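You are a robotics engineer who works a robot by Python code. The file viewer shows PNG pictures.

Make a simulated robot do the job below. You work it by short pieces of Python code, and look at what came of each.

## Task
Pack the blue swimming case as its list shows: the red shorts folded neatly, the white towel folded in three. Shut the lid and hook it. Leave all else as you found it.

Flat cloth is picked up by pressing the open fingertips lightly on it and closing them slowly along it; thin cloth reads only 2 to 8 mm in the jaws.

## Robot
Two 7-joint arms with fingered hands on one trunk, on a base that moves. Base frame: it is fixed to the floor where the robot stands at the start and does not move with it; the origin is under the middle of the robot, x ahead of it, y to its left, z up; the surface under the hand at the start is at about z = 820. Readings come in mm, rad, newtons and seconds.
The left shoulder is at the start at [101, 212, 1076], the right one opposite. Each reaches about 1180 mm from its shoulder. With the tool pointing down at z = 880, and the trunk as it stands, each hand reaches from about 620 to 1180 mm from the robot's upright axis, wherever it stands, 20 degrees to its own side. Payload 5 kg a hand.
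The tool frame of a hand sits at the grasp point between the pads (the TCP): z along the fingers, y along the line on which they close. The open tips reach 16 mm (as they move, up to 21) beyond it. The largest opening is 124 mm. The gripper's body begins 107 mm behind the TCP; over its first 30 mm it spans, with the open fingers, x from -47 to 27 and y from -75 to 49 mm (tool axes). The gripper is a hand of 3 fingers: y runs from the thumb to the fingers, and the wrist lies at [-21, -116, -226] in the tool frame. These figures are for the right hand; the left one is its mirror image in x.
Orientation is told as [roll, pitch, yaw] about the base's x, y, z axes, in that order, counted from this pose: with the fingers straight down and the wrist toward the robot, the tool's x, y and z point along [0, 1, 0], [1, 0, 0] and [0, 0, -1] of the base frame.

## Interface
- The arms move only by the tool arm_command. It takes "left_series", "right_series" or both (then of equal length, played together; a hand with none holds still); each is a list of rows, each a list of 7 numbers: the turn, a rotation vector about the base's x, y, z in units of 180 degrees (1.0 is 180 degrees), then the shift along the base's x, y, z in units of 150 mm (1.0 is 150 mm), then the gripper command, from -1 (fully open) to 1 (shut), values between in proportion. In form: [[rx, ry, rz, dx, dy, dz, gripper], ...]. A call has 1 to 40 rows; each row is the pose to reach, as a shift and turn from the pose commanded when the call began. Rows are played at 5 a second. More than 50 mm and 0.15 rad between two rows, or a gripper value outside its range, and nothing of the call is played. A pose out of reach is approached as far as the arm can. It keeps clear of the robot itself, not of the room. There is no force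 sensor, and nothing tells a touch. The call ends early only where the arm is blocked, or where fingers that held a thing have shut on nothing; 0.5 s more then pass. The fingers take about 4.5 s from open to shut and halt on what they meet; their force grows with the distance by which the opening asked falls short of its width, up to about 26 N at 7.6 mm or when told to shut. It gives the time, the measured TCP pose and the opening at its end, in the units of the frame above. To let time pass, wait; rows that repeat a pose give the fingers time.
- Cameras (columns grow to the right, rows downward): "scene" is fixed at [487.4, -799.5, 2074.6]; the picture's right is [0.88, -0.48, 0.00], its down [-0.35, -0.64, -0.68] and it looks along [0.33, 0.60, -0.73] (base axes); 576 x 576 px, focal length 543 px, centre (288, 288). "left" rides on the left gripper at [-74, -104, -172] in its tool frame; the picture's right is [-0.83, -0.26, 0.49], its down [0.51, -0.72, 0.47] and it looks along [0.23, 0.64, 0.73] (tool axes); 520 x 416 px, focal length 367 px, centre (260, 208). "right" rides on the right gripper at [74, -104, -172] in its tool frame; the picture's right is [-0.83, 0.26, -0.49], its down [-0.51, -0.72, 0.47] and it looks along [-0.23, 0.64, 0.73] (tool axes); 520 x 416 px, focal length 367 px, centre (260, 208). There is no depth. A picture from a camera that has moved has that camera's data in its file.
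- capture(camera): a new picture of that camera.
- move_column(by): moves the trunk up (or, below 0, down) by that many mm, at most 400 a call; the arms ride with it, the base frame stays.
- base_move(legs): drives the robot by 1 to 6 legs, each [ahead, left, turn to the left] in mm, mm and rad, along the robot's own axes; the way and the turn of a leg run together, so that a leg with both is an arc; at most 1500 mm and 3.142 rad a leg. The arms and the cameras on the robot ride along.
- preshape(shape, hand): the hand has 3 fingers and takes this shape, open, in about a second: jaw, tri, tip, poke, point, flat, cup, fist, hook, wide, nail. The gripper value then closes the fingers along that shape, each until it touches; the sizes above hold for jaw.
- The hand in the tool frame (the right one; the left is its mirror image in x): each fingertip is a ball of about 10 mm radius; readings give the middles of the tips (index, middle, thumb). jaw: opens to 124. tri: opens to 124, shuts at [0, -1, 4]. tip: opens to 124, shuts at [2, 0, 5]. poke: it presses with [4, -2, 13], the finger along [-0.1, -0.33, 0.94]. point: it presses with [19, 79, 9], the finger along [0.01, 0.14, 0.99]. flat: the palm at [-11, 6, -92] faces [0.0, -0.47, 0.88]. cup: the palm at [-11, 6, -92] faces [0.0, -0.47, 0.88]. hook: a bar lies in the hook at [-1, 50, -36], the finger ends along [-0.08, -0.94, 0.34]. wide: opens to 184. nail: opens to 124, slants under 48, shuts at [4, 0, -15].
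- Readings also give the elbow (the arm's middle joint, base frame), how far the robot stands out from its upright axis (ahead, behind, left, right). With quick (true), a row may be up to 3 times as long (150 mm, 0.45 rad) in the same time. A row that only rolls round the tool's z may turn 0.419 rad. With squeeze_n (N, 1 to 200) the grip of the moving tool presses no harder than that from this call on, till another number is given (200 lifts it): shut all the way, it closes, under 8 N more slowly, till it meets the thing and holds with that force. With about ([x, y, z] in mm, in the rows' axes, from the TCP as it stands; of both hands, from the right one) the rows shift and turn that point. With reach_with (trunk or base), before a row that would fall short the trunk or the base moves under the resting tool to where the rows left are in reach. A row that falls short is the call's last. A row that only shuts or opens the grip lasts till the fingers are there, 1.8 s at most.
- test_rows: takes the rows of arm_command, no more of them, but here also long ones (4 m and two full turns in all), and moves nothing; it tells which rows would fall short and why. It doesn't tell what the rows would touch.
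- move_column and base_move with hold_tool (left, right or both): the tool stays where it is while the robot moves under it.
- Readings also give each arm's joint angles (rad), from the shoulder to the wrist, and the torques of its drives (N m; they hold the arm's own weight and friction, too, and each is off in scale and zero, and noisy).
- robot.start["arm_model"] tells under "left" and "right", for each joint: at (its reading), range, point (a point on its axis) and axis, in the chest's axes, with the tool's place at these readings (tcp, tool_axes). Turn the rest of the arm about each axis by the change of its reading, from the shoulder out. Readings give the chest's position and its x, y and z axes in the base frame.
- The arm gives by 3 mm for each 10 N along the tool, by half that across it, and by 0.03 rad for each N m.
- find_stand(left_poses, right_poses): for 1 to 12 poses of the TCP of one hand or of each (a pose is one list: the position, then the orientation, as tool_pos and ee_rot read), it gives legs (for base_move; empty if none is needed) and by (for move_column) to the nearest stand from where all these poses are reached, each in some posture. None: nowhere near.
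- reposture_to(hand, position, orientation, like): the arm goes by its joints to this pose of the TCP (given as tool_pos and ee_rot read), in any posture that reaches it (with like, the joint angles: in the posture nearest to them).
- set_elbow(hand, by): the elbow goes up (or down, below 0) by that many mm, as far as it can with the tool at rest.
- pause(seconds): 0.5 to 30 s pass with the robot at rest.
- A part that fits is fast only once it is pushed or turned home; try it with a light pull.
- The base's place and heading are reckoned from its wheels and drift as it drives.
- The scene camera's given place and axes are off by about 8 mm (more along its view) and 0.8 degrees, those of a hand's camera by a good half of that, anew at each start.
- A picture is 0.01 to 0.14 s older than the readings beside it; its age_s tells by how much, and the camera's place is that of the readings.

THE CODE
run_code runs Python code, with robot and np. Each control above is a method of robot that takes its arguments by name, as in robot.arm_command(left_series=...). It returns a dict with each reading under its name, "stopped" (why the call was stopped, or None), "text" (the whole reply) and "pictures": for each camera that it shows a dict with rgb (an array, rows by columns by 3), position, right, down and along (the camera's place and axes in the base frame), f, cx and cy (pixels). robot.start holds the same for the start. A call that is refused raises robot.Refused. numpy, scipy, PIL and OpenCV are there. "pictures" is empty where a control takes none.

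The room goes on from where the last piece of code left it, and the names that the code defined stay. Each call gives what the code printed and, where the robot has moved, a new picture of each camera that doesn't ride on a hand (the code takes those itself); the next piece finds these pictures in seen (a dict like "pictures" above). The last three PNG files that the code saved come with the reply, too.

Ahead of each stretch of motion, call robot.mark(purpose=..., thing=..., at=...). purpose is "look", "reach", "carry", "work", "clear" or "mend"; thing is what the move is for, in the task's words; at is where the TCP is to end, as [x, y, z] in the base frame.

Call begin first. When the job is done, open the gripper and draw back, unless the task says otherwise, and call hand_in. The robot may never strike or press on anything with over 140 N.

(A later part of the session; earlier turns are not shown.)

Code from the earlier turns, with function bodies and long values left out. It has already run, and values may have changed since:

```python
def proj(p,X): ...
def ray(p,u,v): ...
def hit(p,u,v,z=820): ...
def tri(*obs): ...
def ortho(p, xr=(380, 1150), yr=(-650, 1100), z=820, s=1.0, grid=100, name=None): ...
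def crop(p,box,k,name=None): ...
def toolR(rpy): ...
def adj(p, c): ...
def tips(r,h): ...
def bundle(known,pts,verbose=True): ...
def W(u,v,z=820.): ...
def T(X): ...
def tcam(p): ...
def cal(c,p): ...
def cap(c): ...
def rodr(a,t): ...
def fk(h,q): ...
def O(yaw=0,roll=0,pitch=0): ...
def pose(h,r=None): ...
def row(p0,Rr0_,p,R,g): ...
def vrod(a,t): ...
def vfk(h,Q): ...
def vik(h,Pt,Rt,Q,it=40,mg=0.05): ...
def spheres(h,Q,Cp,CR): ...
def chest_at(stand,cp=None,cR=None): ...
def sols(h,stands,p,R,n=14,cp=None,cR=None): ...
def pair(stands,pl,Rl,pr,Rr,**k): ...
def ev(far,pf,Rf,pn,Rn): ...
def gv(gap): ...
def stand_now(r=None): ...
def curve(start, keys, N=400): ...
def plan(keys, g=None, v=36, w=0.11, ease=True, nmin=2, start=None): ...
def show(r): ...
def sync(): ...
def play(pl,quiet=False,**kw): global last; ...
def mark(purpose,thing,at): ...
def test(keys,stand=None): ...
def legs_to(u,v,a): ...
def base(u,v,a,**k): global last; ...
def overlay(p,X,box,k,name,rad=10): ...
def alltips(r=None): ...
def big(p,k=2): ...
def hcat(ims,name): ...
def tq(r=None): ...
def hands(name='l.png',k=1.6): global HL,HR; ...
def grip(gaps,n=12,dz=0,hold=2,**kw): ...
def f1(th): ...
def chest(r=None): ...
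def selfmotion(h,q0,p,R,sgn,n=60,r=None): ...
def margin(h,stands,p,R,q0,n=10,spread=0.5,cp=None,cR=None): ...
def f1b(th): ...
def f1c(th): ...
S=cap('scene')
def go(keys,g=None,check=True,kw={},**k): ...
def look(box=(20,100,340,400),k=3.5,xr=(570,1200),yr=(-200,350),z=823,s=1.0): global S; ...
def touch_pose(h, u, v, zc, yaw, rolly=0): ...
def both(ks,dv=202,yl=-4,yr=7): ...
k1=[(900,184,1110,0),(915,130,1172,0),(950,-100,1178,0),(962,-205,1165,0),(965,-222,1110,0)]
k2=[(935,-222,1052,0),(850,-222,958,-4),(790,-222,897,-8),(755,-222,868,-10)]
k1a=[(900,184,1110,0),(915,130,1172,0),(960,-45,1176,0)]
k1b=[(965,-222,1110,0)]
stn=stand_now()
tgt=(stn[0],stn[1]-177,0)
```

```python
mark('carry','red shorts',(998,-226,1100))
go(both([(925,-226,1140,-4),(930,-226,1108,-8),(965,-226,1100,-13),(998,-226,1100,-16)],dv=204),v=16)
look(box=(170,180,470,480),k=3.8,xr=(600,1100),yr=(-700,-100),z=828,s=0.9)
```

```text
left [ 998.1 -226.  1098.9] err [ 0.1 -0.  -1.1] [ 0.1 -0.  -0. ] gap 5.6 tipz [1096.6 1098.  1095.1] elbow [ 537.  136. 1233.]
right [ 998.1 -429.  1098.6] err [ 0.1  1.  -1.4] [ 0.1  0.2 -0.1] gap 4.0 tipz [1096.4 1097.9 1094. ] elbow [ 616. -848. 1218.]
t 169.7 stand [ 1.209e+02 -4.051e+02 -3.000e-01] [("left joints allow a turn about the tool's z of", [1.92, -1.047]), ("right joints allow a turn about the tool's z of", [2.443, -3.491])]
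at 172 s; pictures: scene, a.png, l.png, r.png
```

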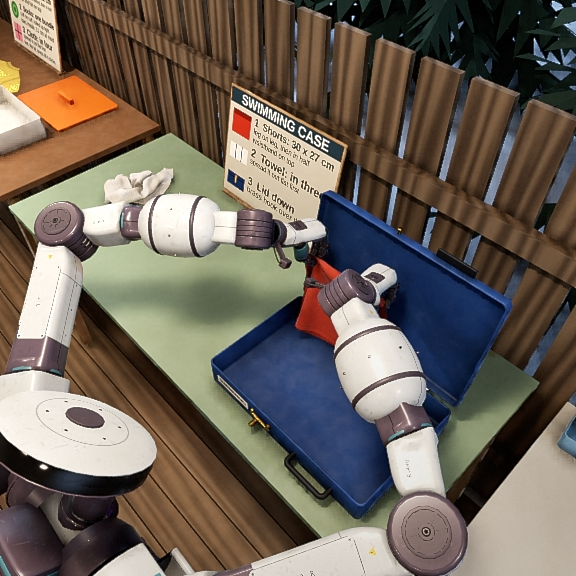

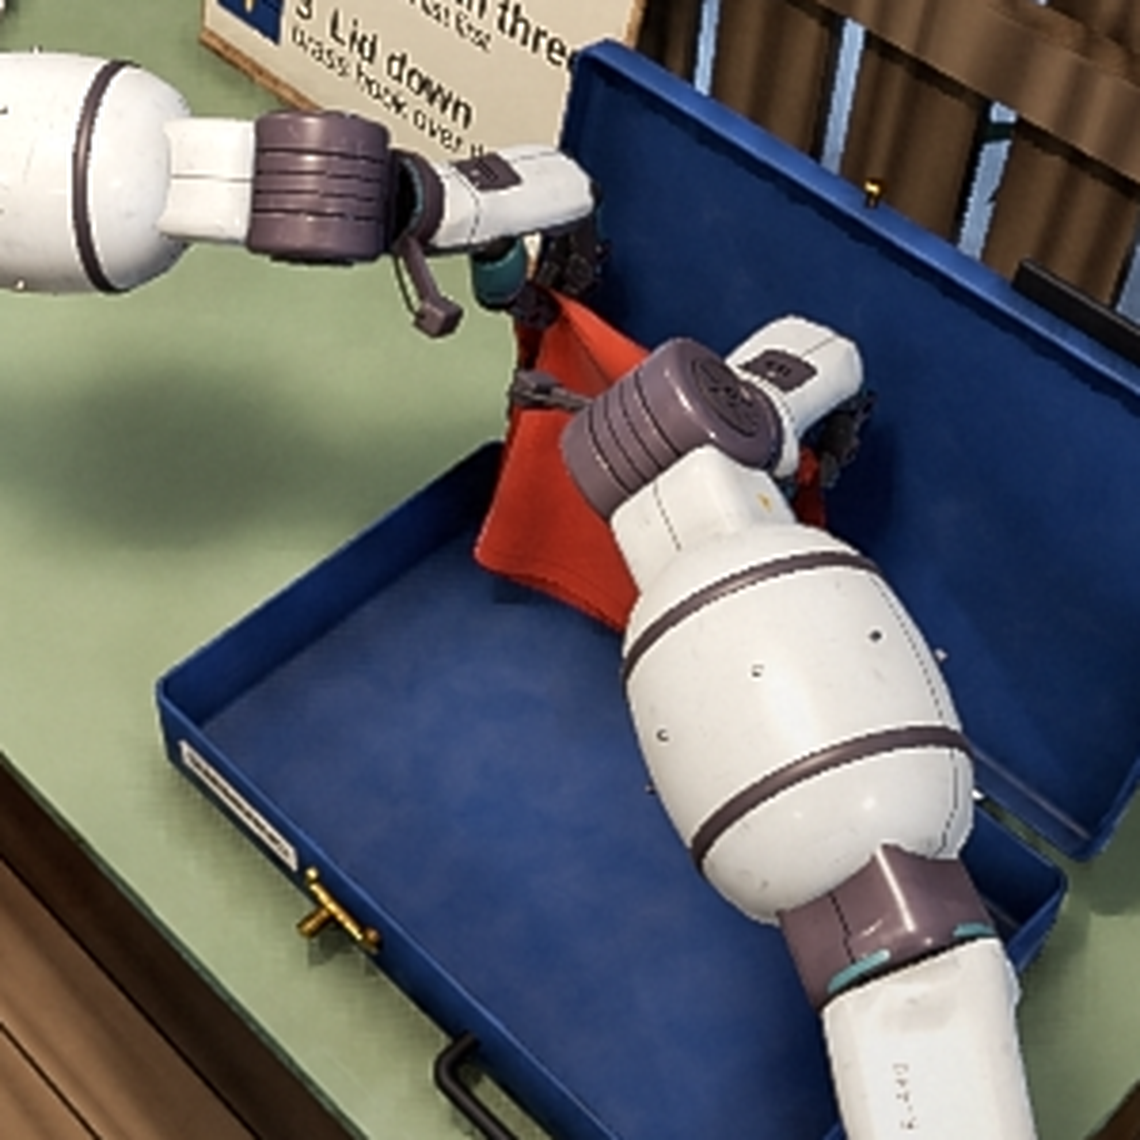

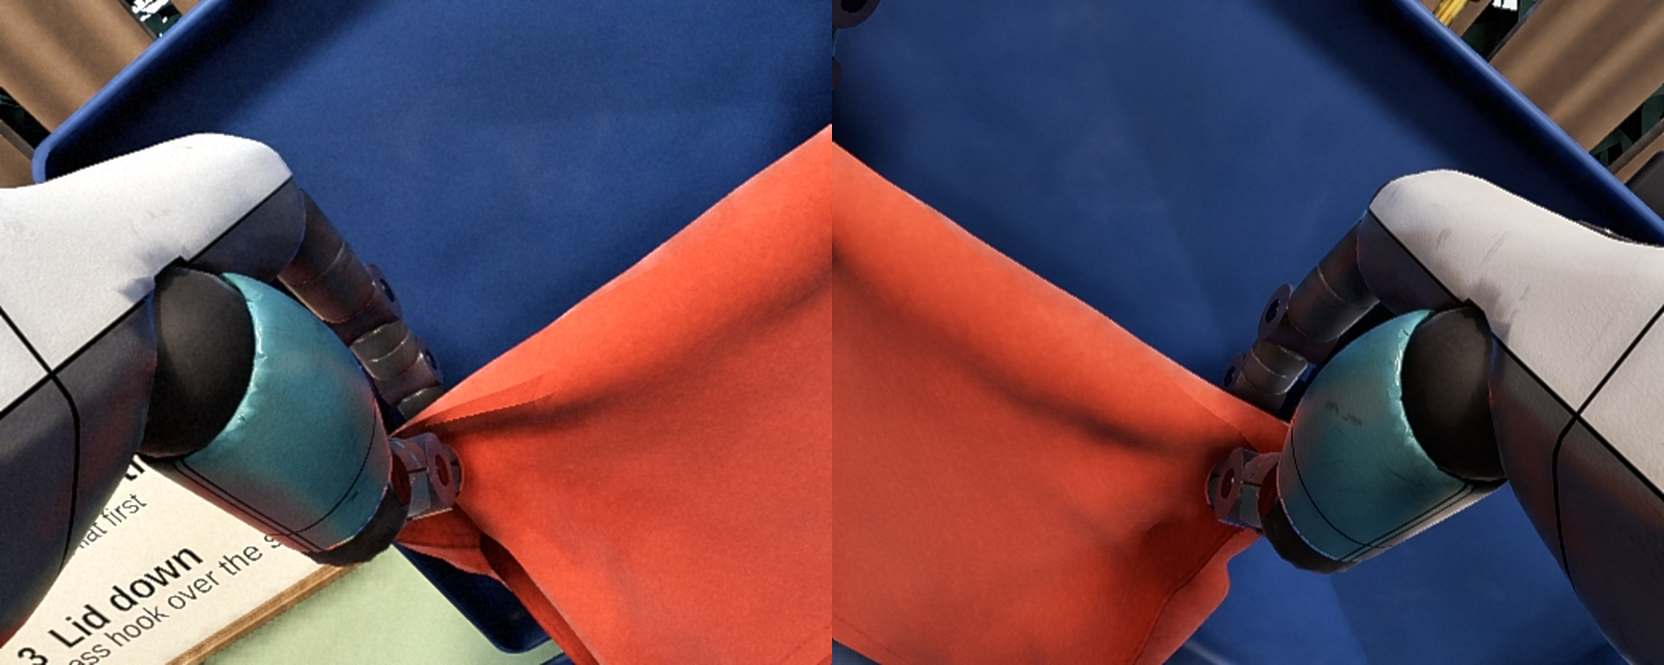

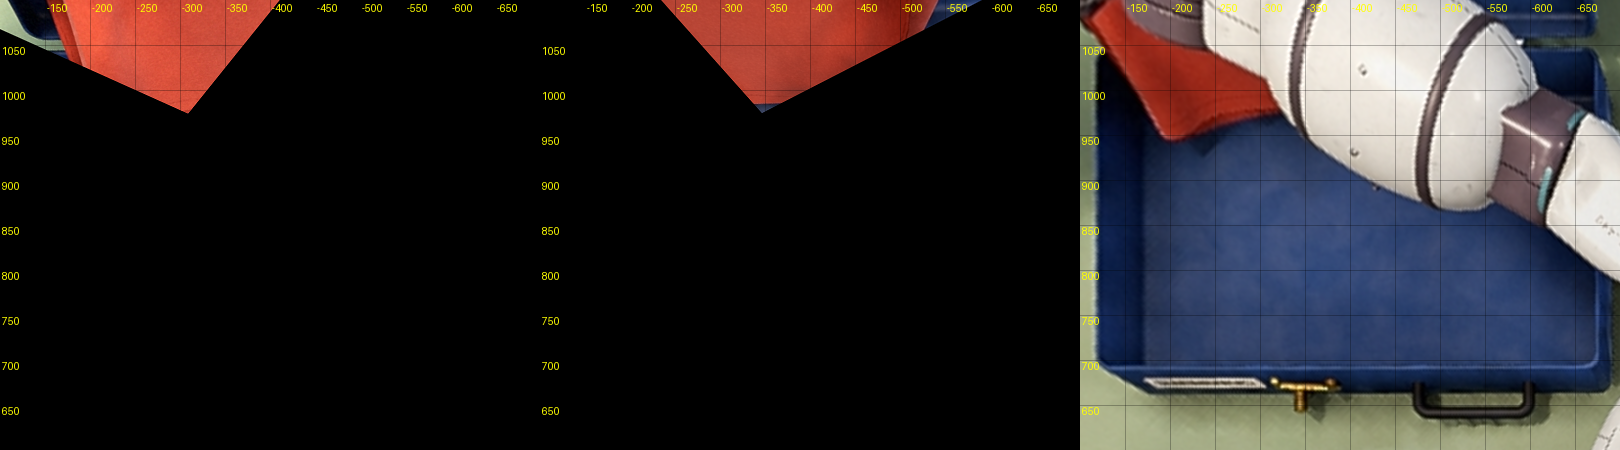

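```python
mark('carry','red shorts',(738,-226,878))
go(both([(992,-226,1058,-16),(950,-226,1040,-16),(900,-226,1012,-16),(850,-226,970,-16),(800,-226,924,-15)],dv=204),v=20)
look(box=(170,180,470,480),k=3.8,xr=(600,1100),yr=(-700,-100),z=835,s=0.9)
```

```text
left [ 799.7 -225.5  924.1] err [-0.3  0.5  0.1] [-0.1 -0.4 -0.1] gap 5.6 tipz [921.7 923.  920.4] elbow [ 467.  214. 1157.]
right [ 799.5 -429.5  924.2] err [-0.5  0.5  0.2] [-0.1 -0.1 -0.1] gap 4.0 tipz [921.8 923.4 919.7] elbow [ 597. -904. 1153.]
t 175.3 stand [ 1.209e+02 -4.051e+02 -3.000e-01] [("left joints allow a turn about the tool's z of", [4.189, -1.571]), ("right joints allow a turn about the tool's z of", [1.396, -4.363])]
at 176 s; pictures: scene, a.png, l.png, r.png
```

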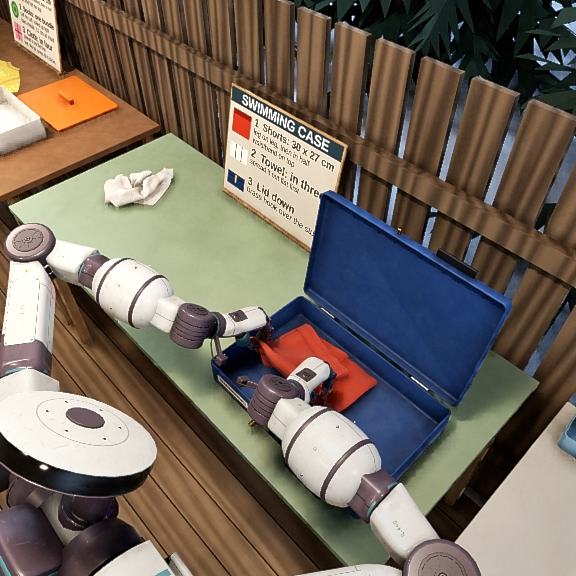

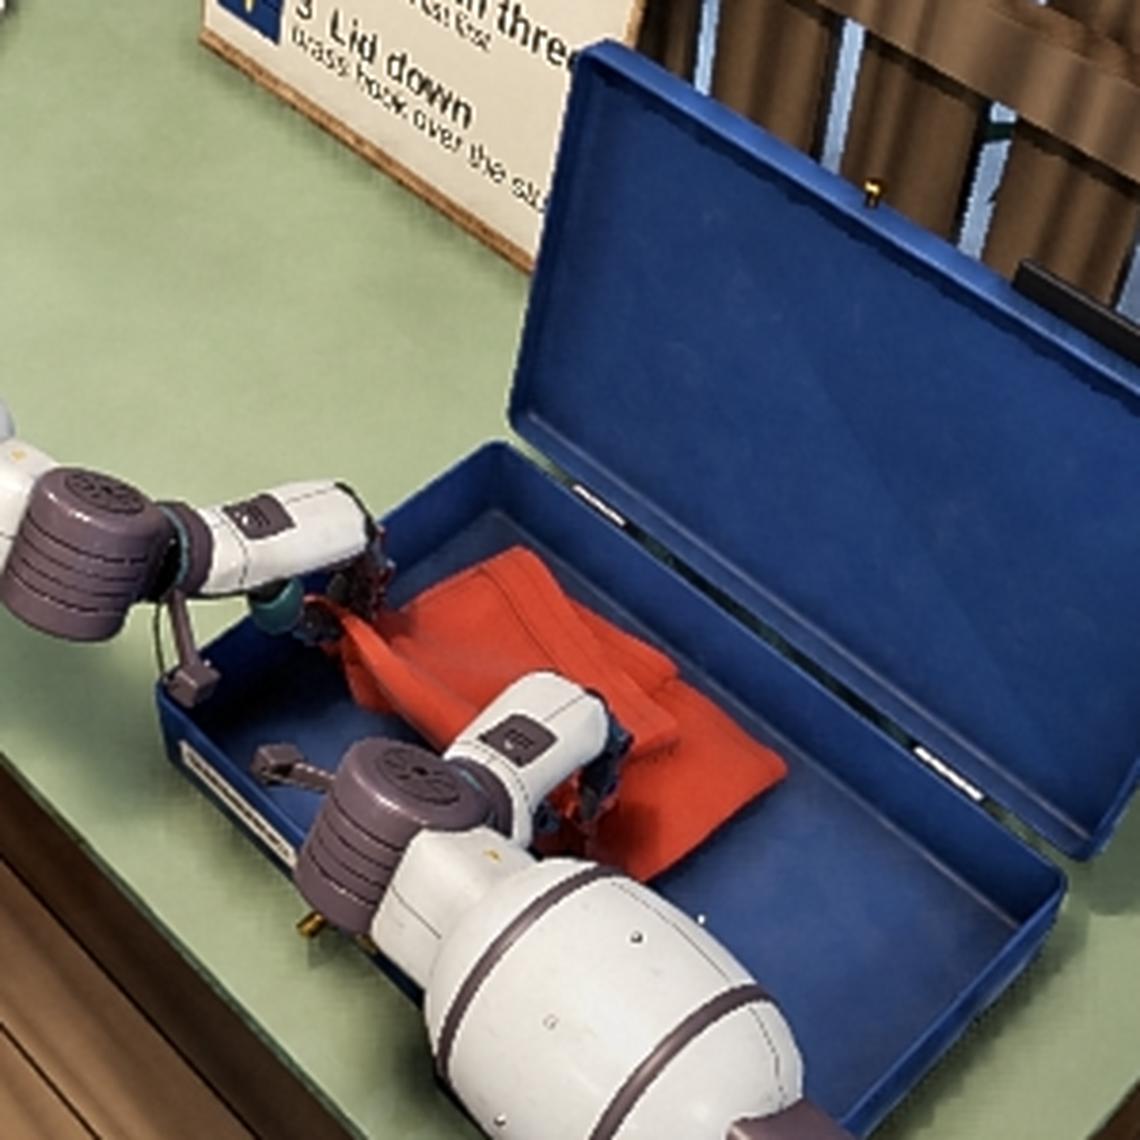

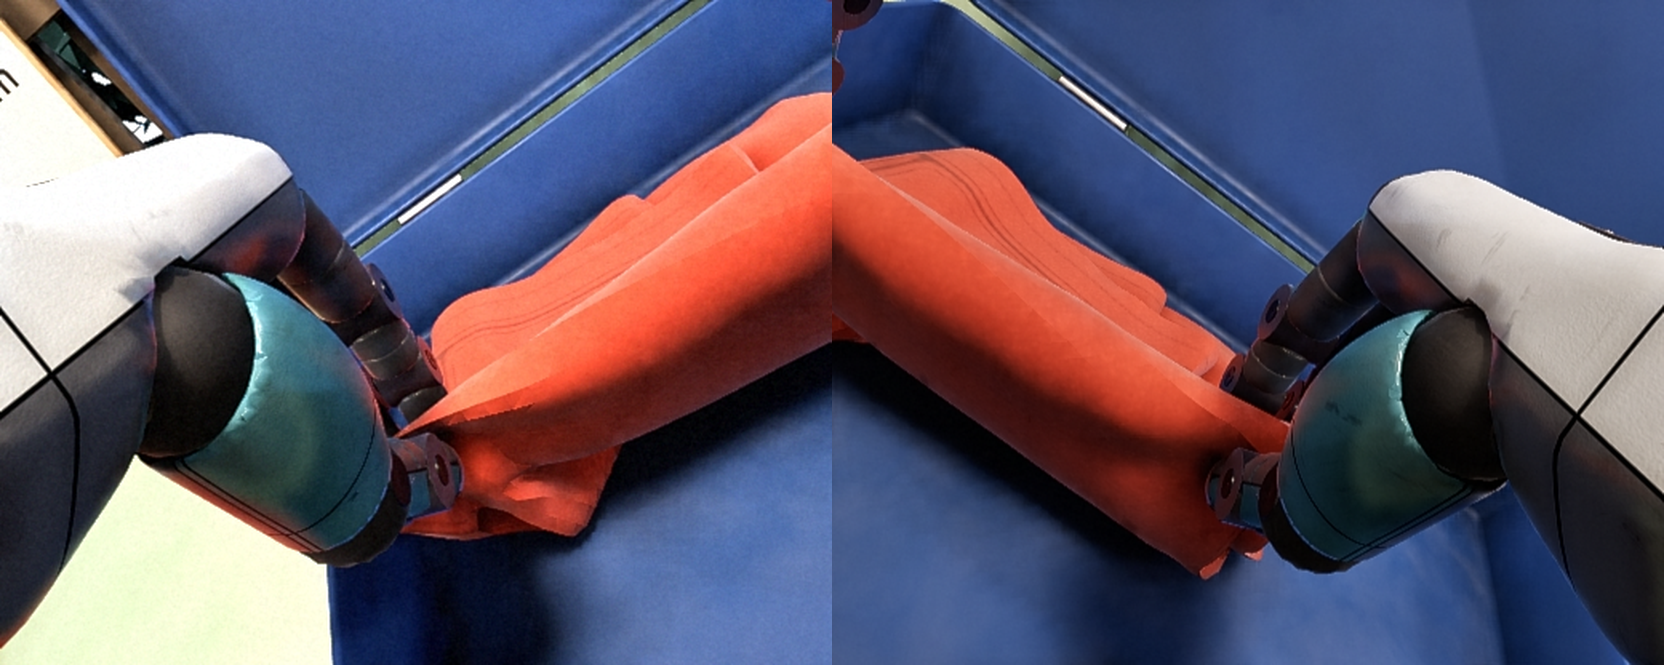

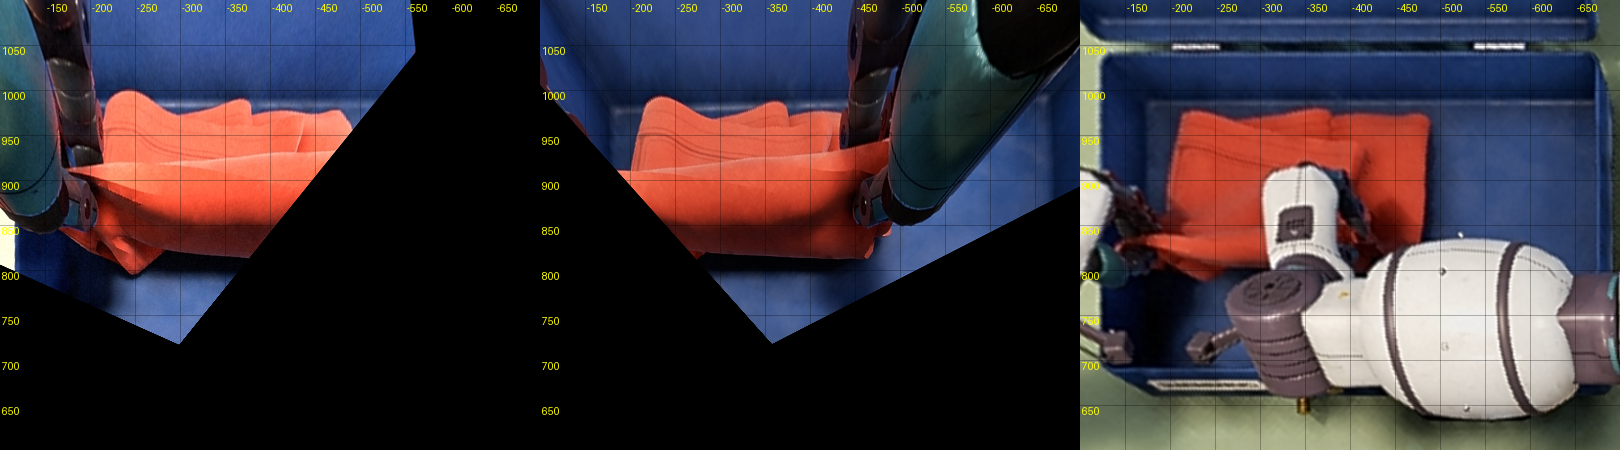

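```python
go(both([(762,-226,902,-13),(733,-226,886,-10)],dv=206),v=14)
hands()
mark('clear','red shorts',(745,-226,890))
pl=plan(both([(742,-226,888,-10)],dv=206),g={'left':gv(30),'right':gv(30)},v=3,nmin=5)
play(pl)
look(box=(170,230,470,530),k=3.8,xr=(600,1100),yr=(-700,-100),z=835,s=0.9)
```

```text
left [ 732.4 -225.9  885.8] err [-0.6  0.1 -0.2] [ 0.1 -0.  -0. ] gap 5.6 tipz [882.2 883.6 882.8] elbow [ 453.  224. 1148.]
right [ 733.4 -431.3  886.1] err [0.4 0.7 0.1] [ 0.2 -0.1 -0.1] gap 4.0 tipz [882.9 884.2 882.3] elbow [ 597. -907. 1138.]
t 177.5 stand [ 1.21e+02 -4.05e+02 -3.00e-01] [("left joints allow a turn about the tool's z of", [4.363, -1.571]), ("right joints allow a turn about the tool's z of", [1.396, -4.538])]
left [ 741.7 -225.1  888.1] err [-0.3  0.9  0.1] [ 0.1 -0.   0.1] gap 31.0 tipz [887.7 887.9 880.5] elbow [ 456.  222. 1150.]
right [ 741.7 -431.4  887.9] err [-0.3  0.6 -0.1] [ 0.  -0.1 -0.1] gap 29.1 tipz [887.1 888.2 879. ] elbow [ 597. -907. 1137.]
t 180.2 stand [ 1.209e+02 -4.051e+02 -3.000e-01] [("left joints allow a turn about the tool's z of", [4.363, -1.571]), ("right joints allow a turn about the tool's z of", [1.396, -4.538])]
at 180 s; pictures: scene, a.png, l.png, r.png
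```

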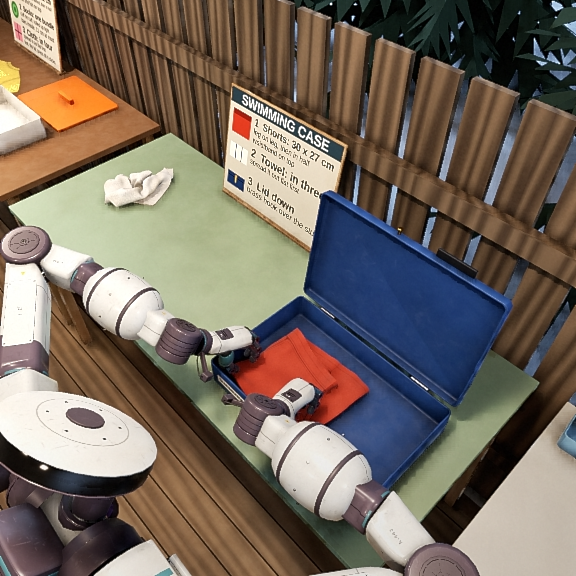

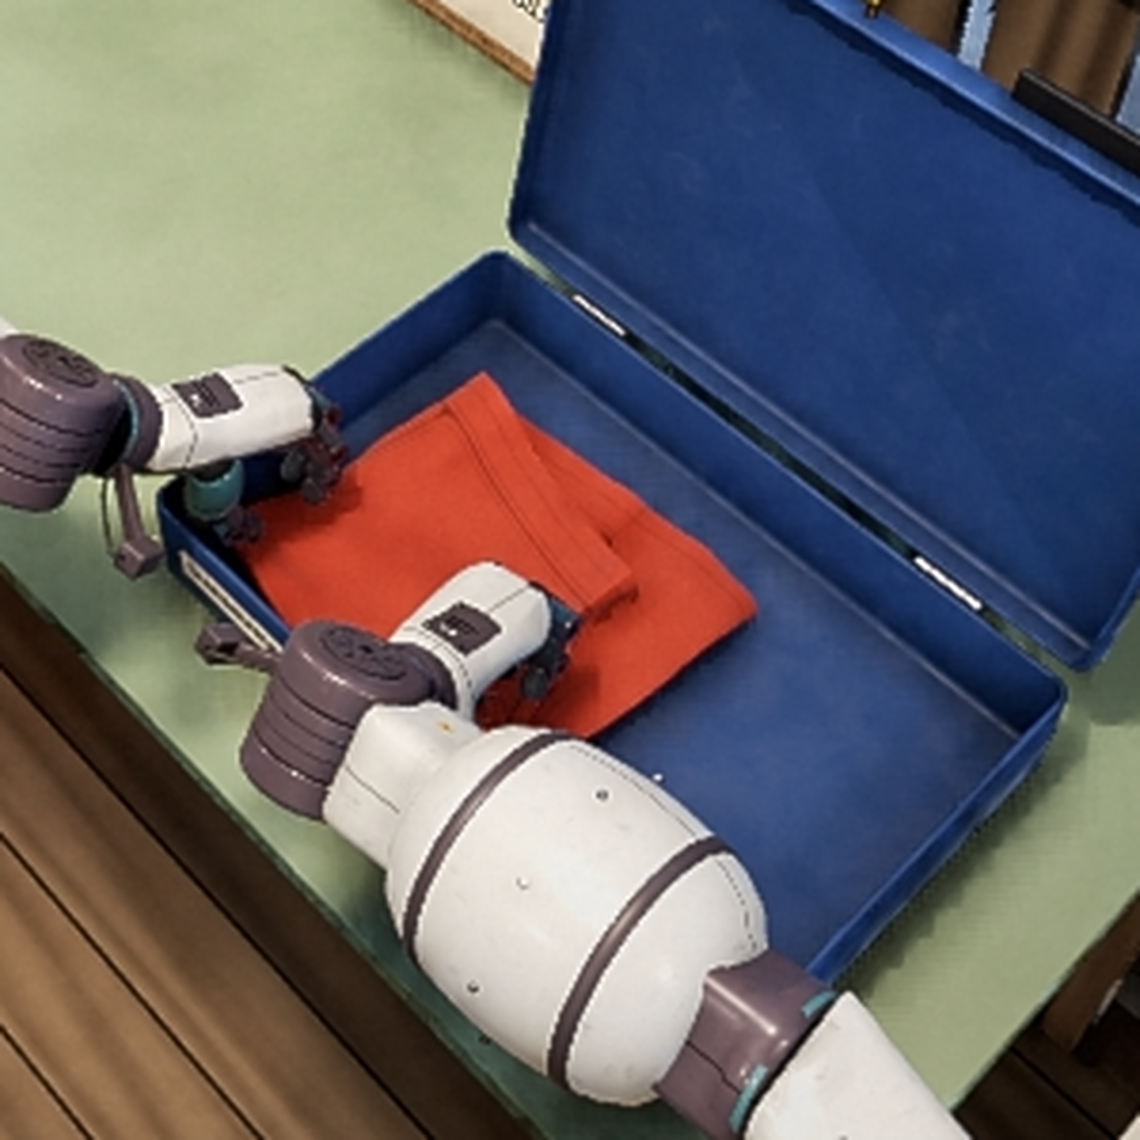

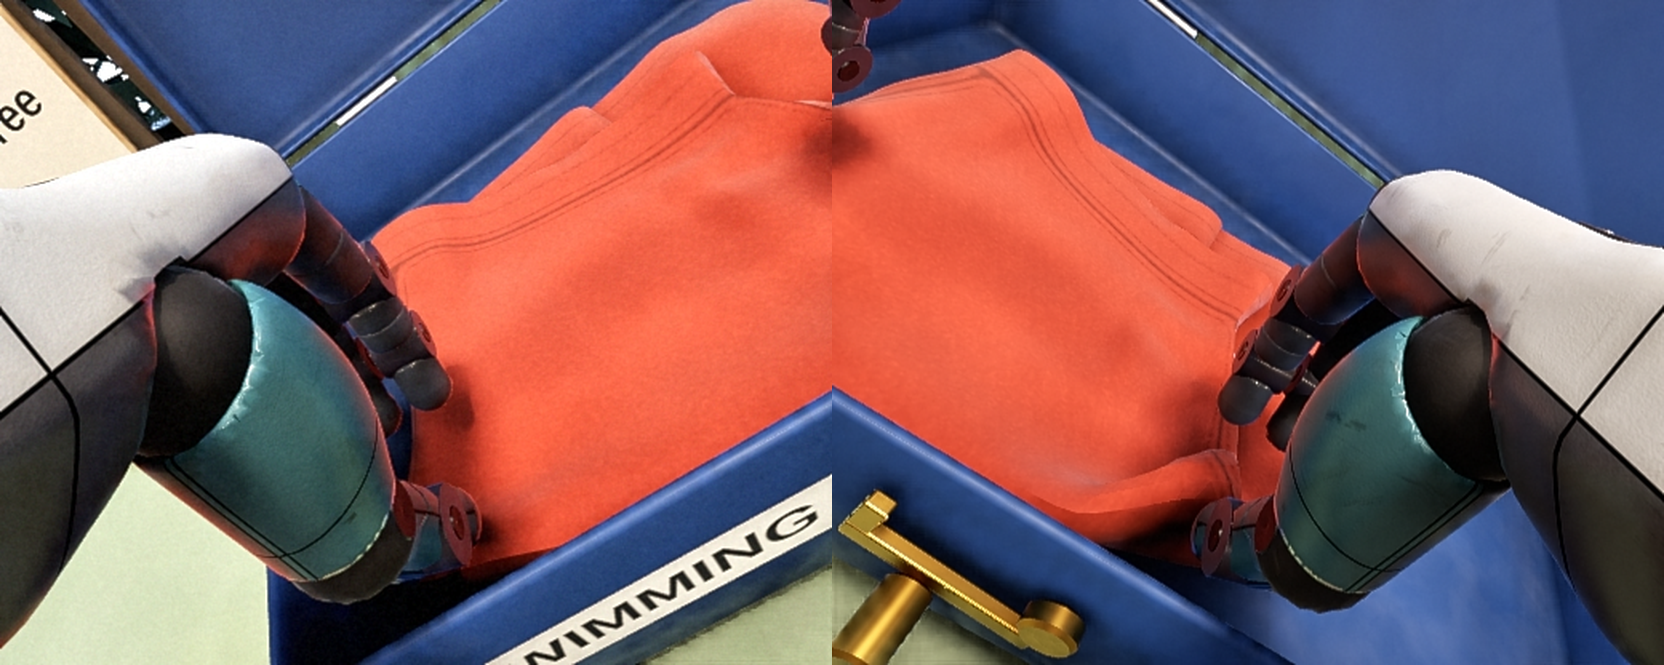

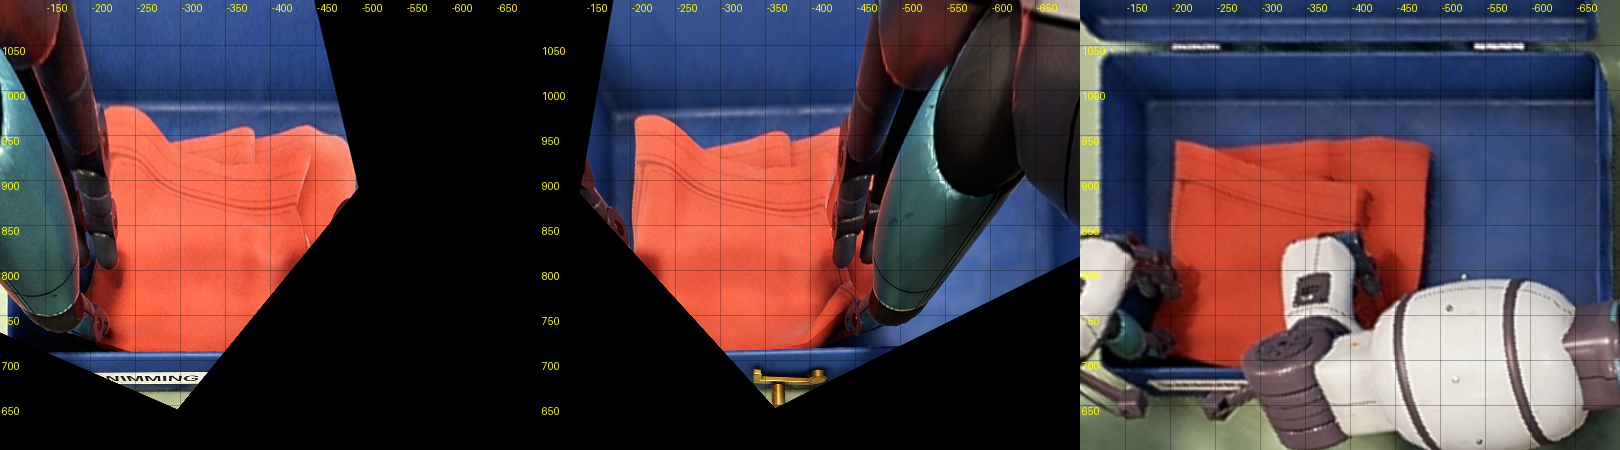

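```python
HOOK1=HR
mark('clear','red shorts',(720,-200,1010))
go({'left':[([745,-225,930],O(-4,0,-8)),([725,-190,1010],O(-6,0,0))],'right':[([745,-432,930],O(7,0,-8)),([715,-450,1010],O(9,0,0))]},g={'left':gv(60),'right':gv(60)},v=22)
look(box=(170,230,470,530),k=3.8,xr=(600,1100),yr=(-700,-100),z=838,s=0.9)
HOOK2=HR;HOOK2L=HL
```

```text
left [ 724.6 -189.5 1009.8] err [-0.4  0.5 -0.2] [-0.1  0.1  0.2] gap 57.7 tipz [1004.7 1004.7 1006.7] elbow [ 411.  236. 1187.]
right [ 715.1 -449.7 1010. ] err [0.1 0.3 0. ] [-0.1 -0.3 -0.1] gap 56.4 tipz [1004.9 1005.4 1005.4] elbow [ 562. -928. 1204.]
t 182.4 stand [ 1.209e+02 -4.051e+02 -3.000e-01] [("left joints allow a turn about the tool's z of", [4.014, -1.92]), ("right joints allow a turn about the tool's z of", [1.745, -4.189])]
at 182 s; pictures: scene, a.png, l.png, r.png
```

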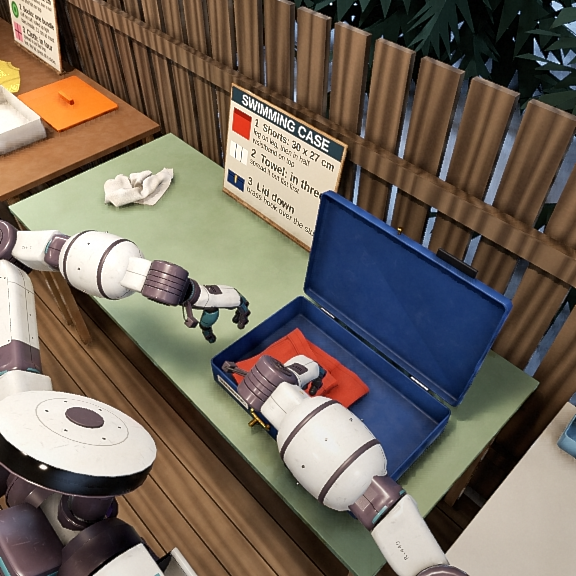

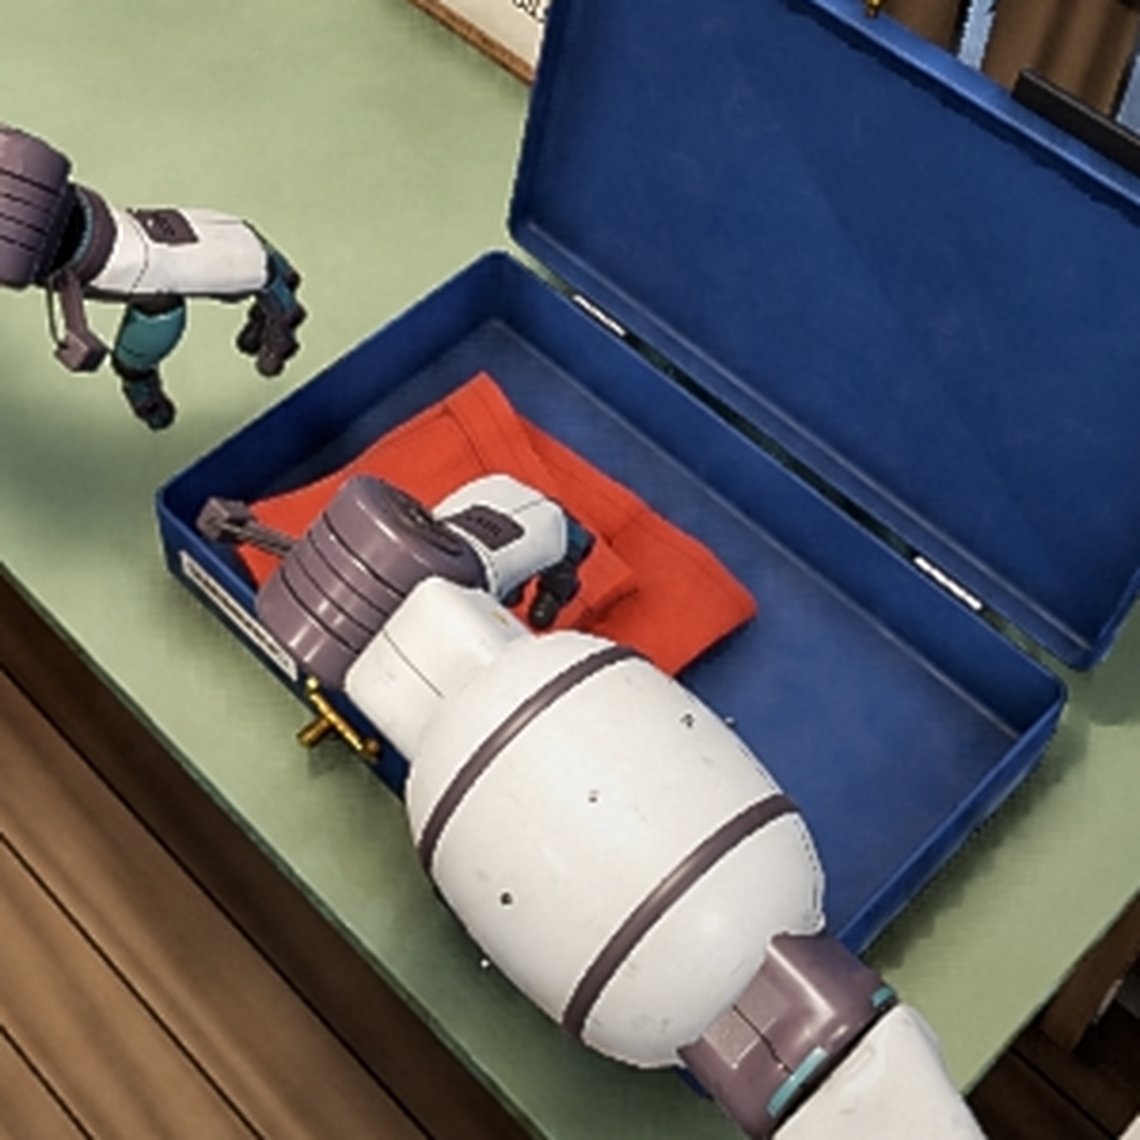

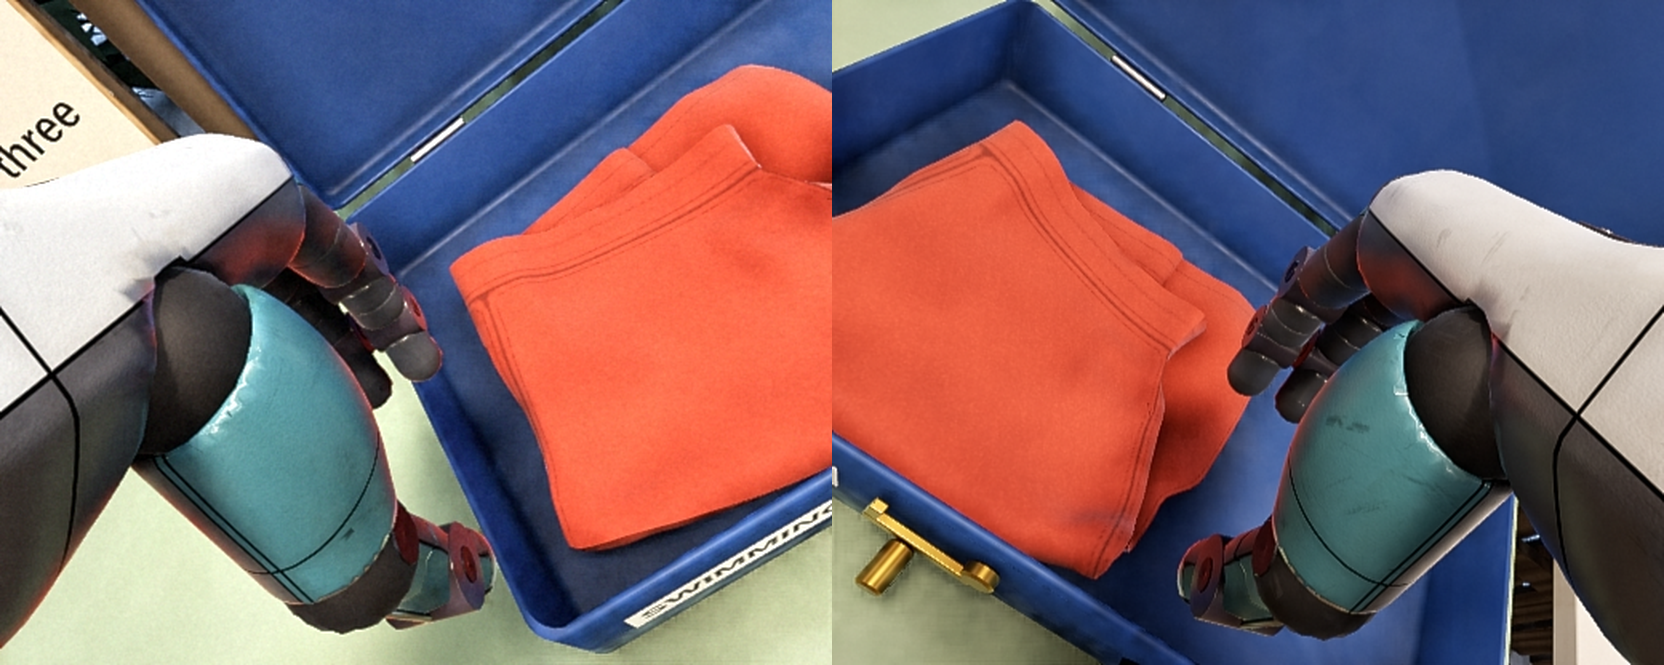

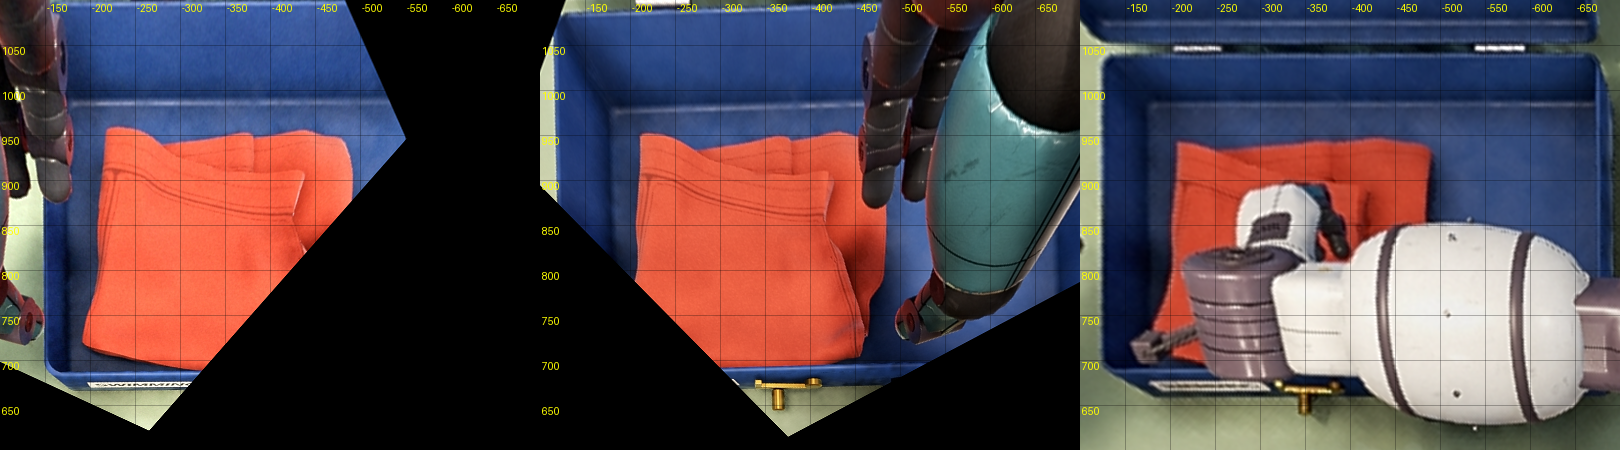

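```python
crop(HL,(330,20,520,190),6,'l.png');crop(HR,(100,60,290,260),5.5,'r.png')
for n,a,b in[('top end',(730,125),(1197-832,308)),('low end',(626,148),(1174-832,246)),('top end seam',(760,165),(1175-832,348)),('left loop',(452,265),(1017-832,121)),('T',(483,297),(986-832,150))]:
    print(n,tri((HL,a[0]/1.6,a[1]/1.6),(HR,b[0]/1.6,b[1]/1.6)))
```

```text
top end (array([ 861.33135203, -409.07407212,  891.34803784]), array([0.9, 0.9]))
low end (array([ 916.67974215, -369.42584339,  869.63755069]), array([0.1, 0.1]))
top end seam (array([ 846.11192565, -414.48588374,  862.24943465]), array([1., 1.]))
left loop (array([ 928.42542954, -224.01550771,  862.43492173]), array([3., 3.]))
T (array([ 887.40441271, -229.9052618 ,  860.70351711]), array([1.7, 1.7]))
at 182 s; pictures: l.png, r.png
```

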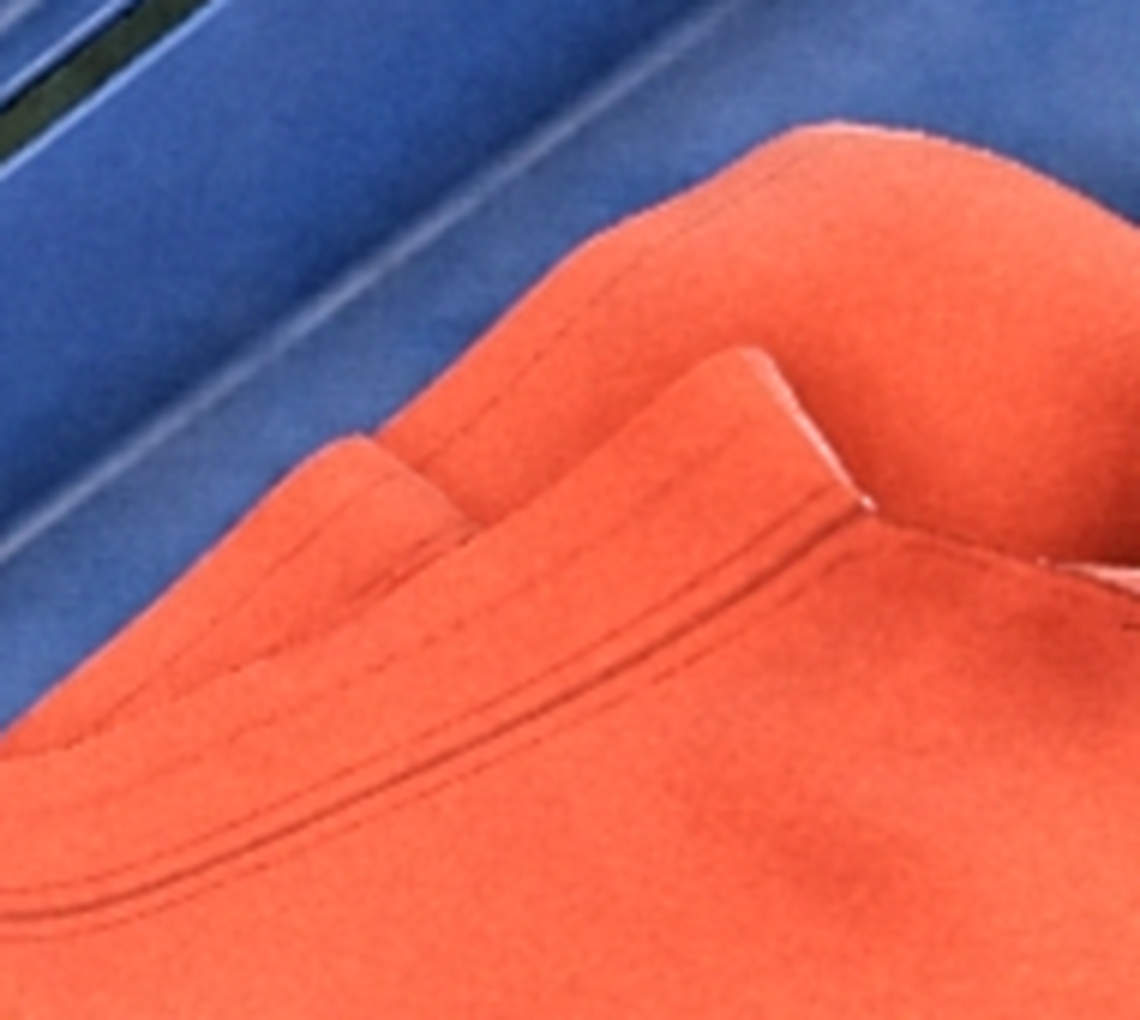

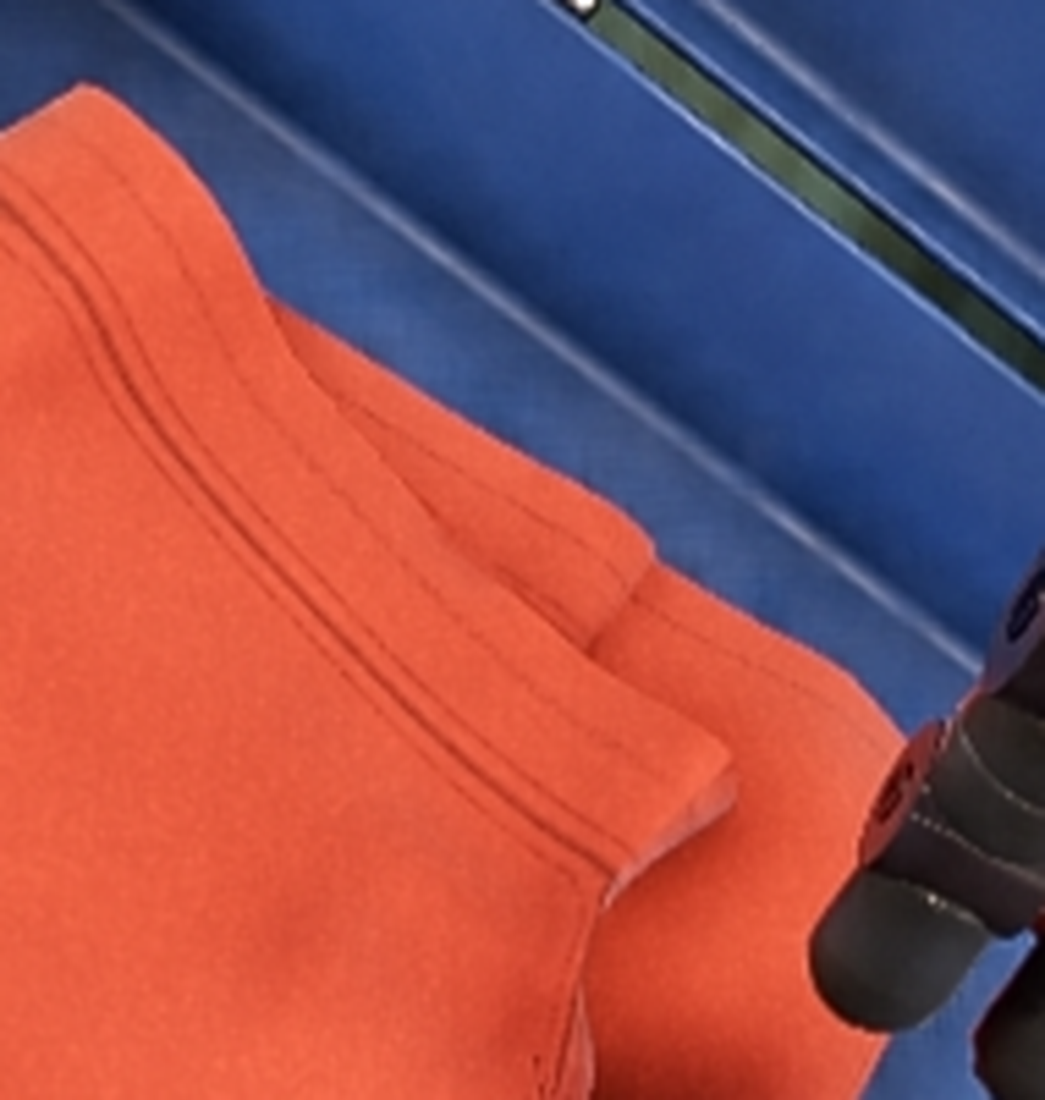

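```python
crop(S,(280,315,390,425),10,'a.png')
hl=lambda u,v:(HL,330+u/6,20+v/6)
hr=lambda u,v:(HR,100+u/5.5,60+v/5.5)
sc=lambda u,v:(S,170+u/3.8,230+v/3.8)
print('top end',tri(hl(755,350),hr(728,760),sc(633,582)),tri(hl(755,350),sc(633,582)))
print('low end',tri(hl(365,437),hr(655,545),sc(640,500)))
print('hump',tri(hl(835,122),sc(705,545)),tri(hl(835,122),hr(850,675)))
print('seam',tri(hl(870,505),hr(610,885)))
print(HL['position'],HR['position'])
# floor corner and back wall
print(tri((HL,400/1.6,275/1.6),(HR,(1008-832)/1.6,80/1.6),sc(497,320)))
```

```text
top end (array([ 879.02240429, -421.41159132,  865.86954548]), array([2.3, 4.2, 5.8])) (array([ 878.50010597, -423.2980738 ,  864.43460697]), array([3.8, 3.8]))
low end (array([ 935.08210997, -376.62128389,  850.34577293]), array([0.5, 0.8, 0.4]))
hump (array([ 910.00151924, -451.9478384 ,  884.75327679]), array([10.3, 10.3])) (array([ 857.85730166, -422.28077622,  928.43633663]), array([2.3, 2.3]))
seam (array([ 843.83910771, -413.90236981,  860.24145687]), array([1.2, 1.2]))
[ 613.05330251 -247.30153916 1180.46095354] [ 602.47103952 -394.65742654 1181.98002205]
(array([ 984.66955283, -178.64433488,  836.34359435]), array([1.8, 2.6, 1. ]))
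at 182 s; pictures: a.png
```

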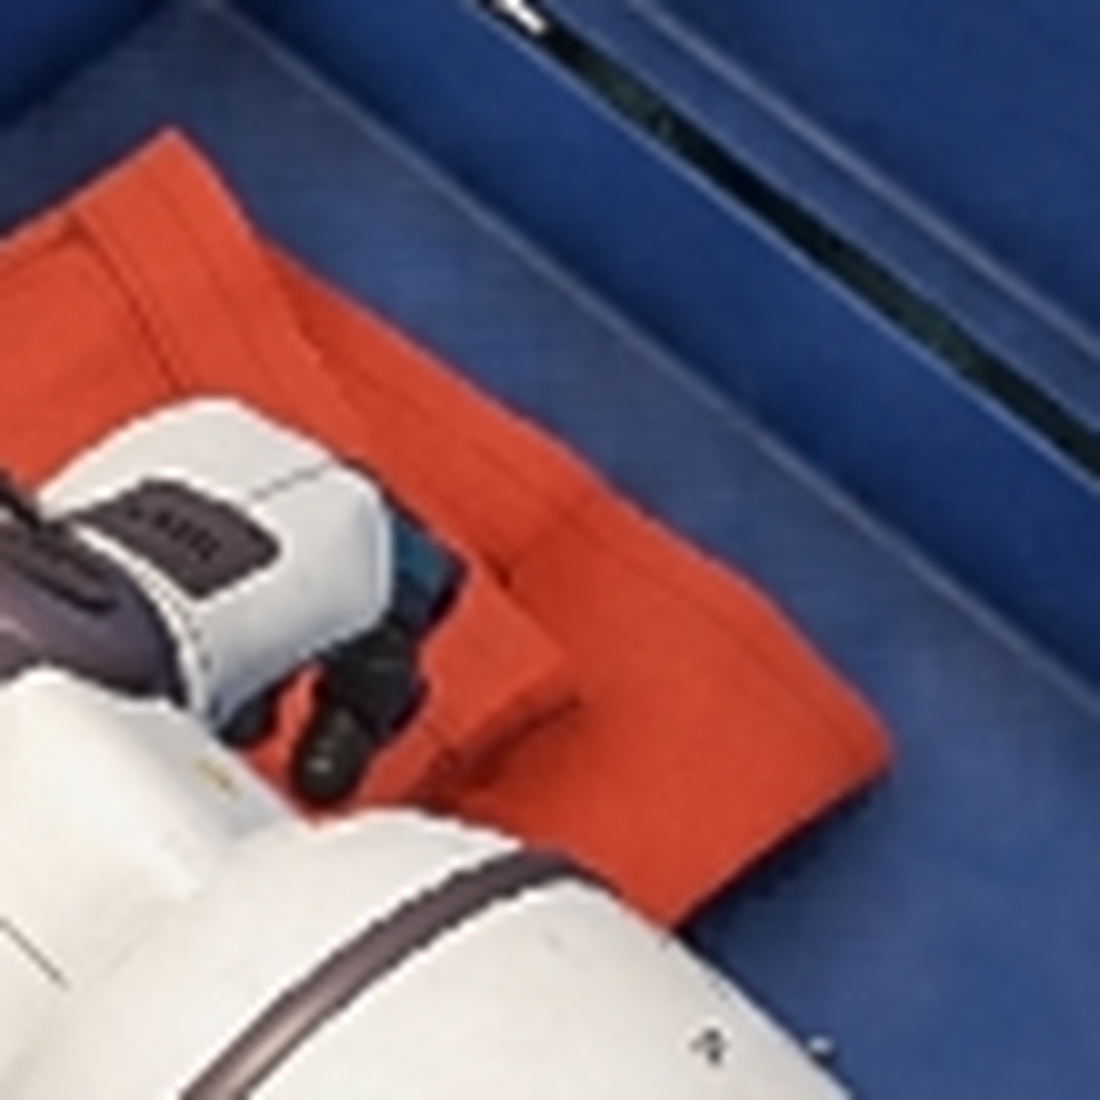

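```python
mark('mend','red shorts',(858,-414,858))
go({'right':[([800,-430,975],O(45)),([856,-415,905],O(74)),([858,-414,872],O(76))]},g={'right':gv(46)},v=22,w=0.12)
look(box=(170,230,470,530),k=3.8,xr=(700,1000),yr=(-550,-250),z=858,s=1.8)
```

```text
left [ 724.6 -189.6 1010.2] err [-0.4  0.4  0.2] [-0.1  0.1  0.2] gap 57.7 tipz [1005.1 1005.1 1007.1] elbow [ 411.  236. 1187.]
right [ 857.7 -413.8  871.9] err [-0.3  0.2 -0.1] [ 0.1  0.3 -0.1] gap 46.2 tipz [867.2 867.4 867.9] elbow [ 608. -900. 1067.]
t 185.4 stand [ 1.209e+02 -4.051e+02 -3.000e-01] [("right joints allow a turn about the tool's z of", [3.142, -2.793])]
at 185 s; pictures: scene, a.png, l.png, r.png
```

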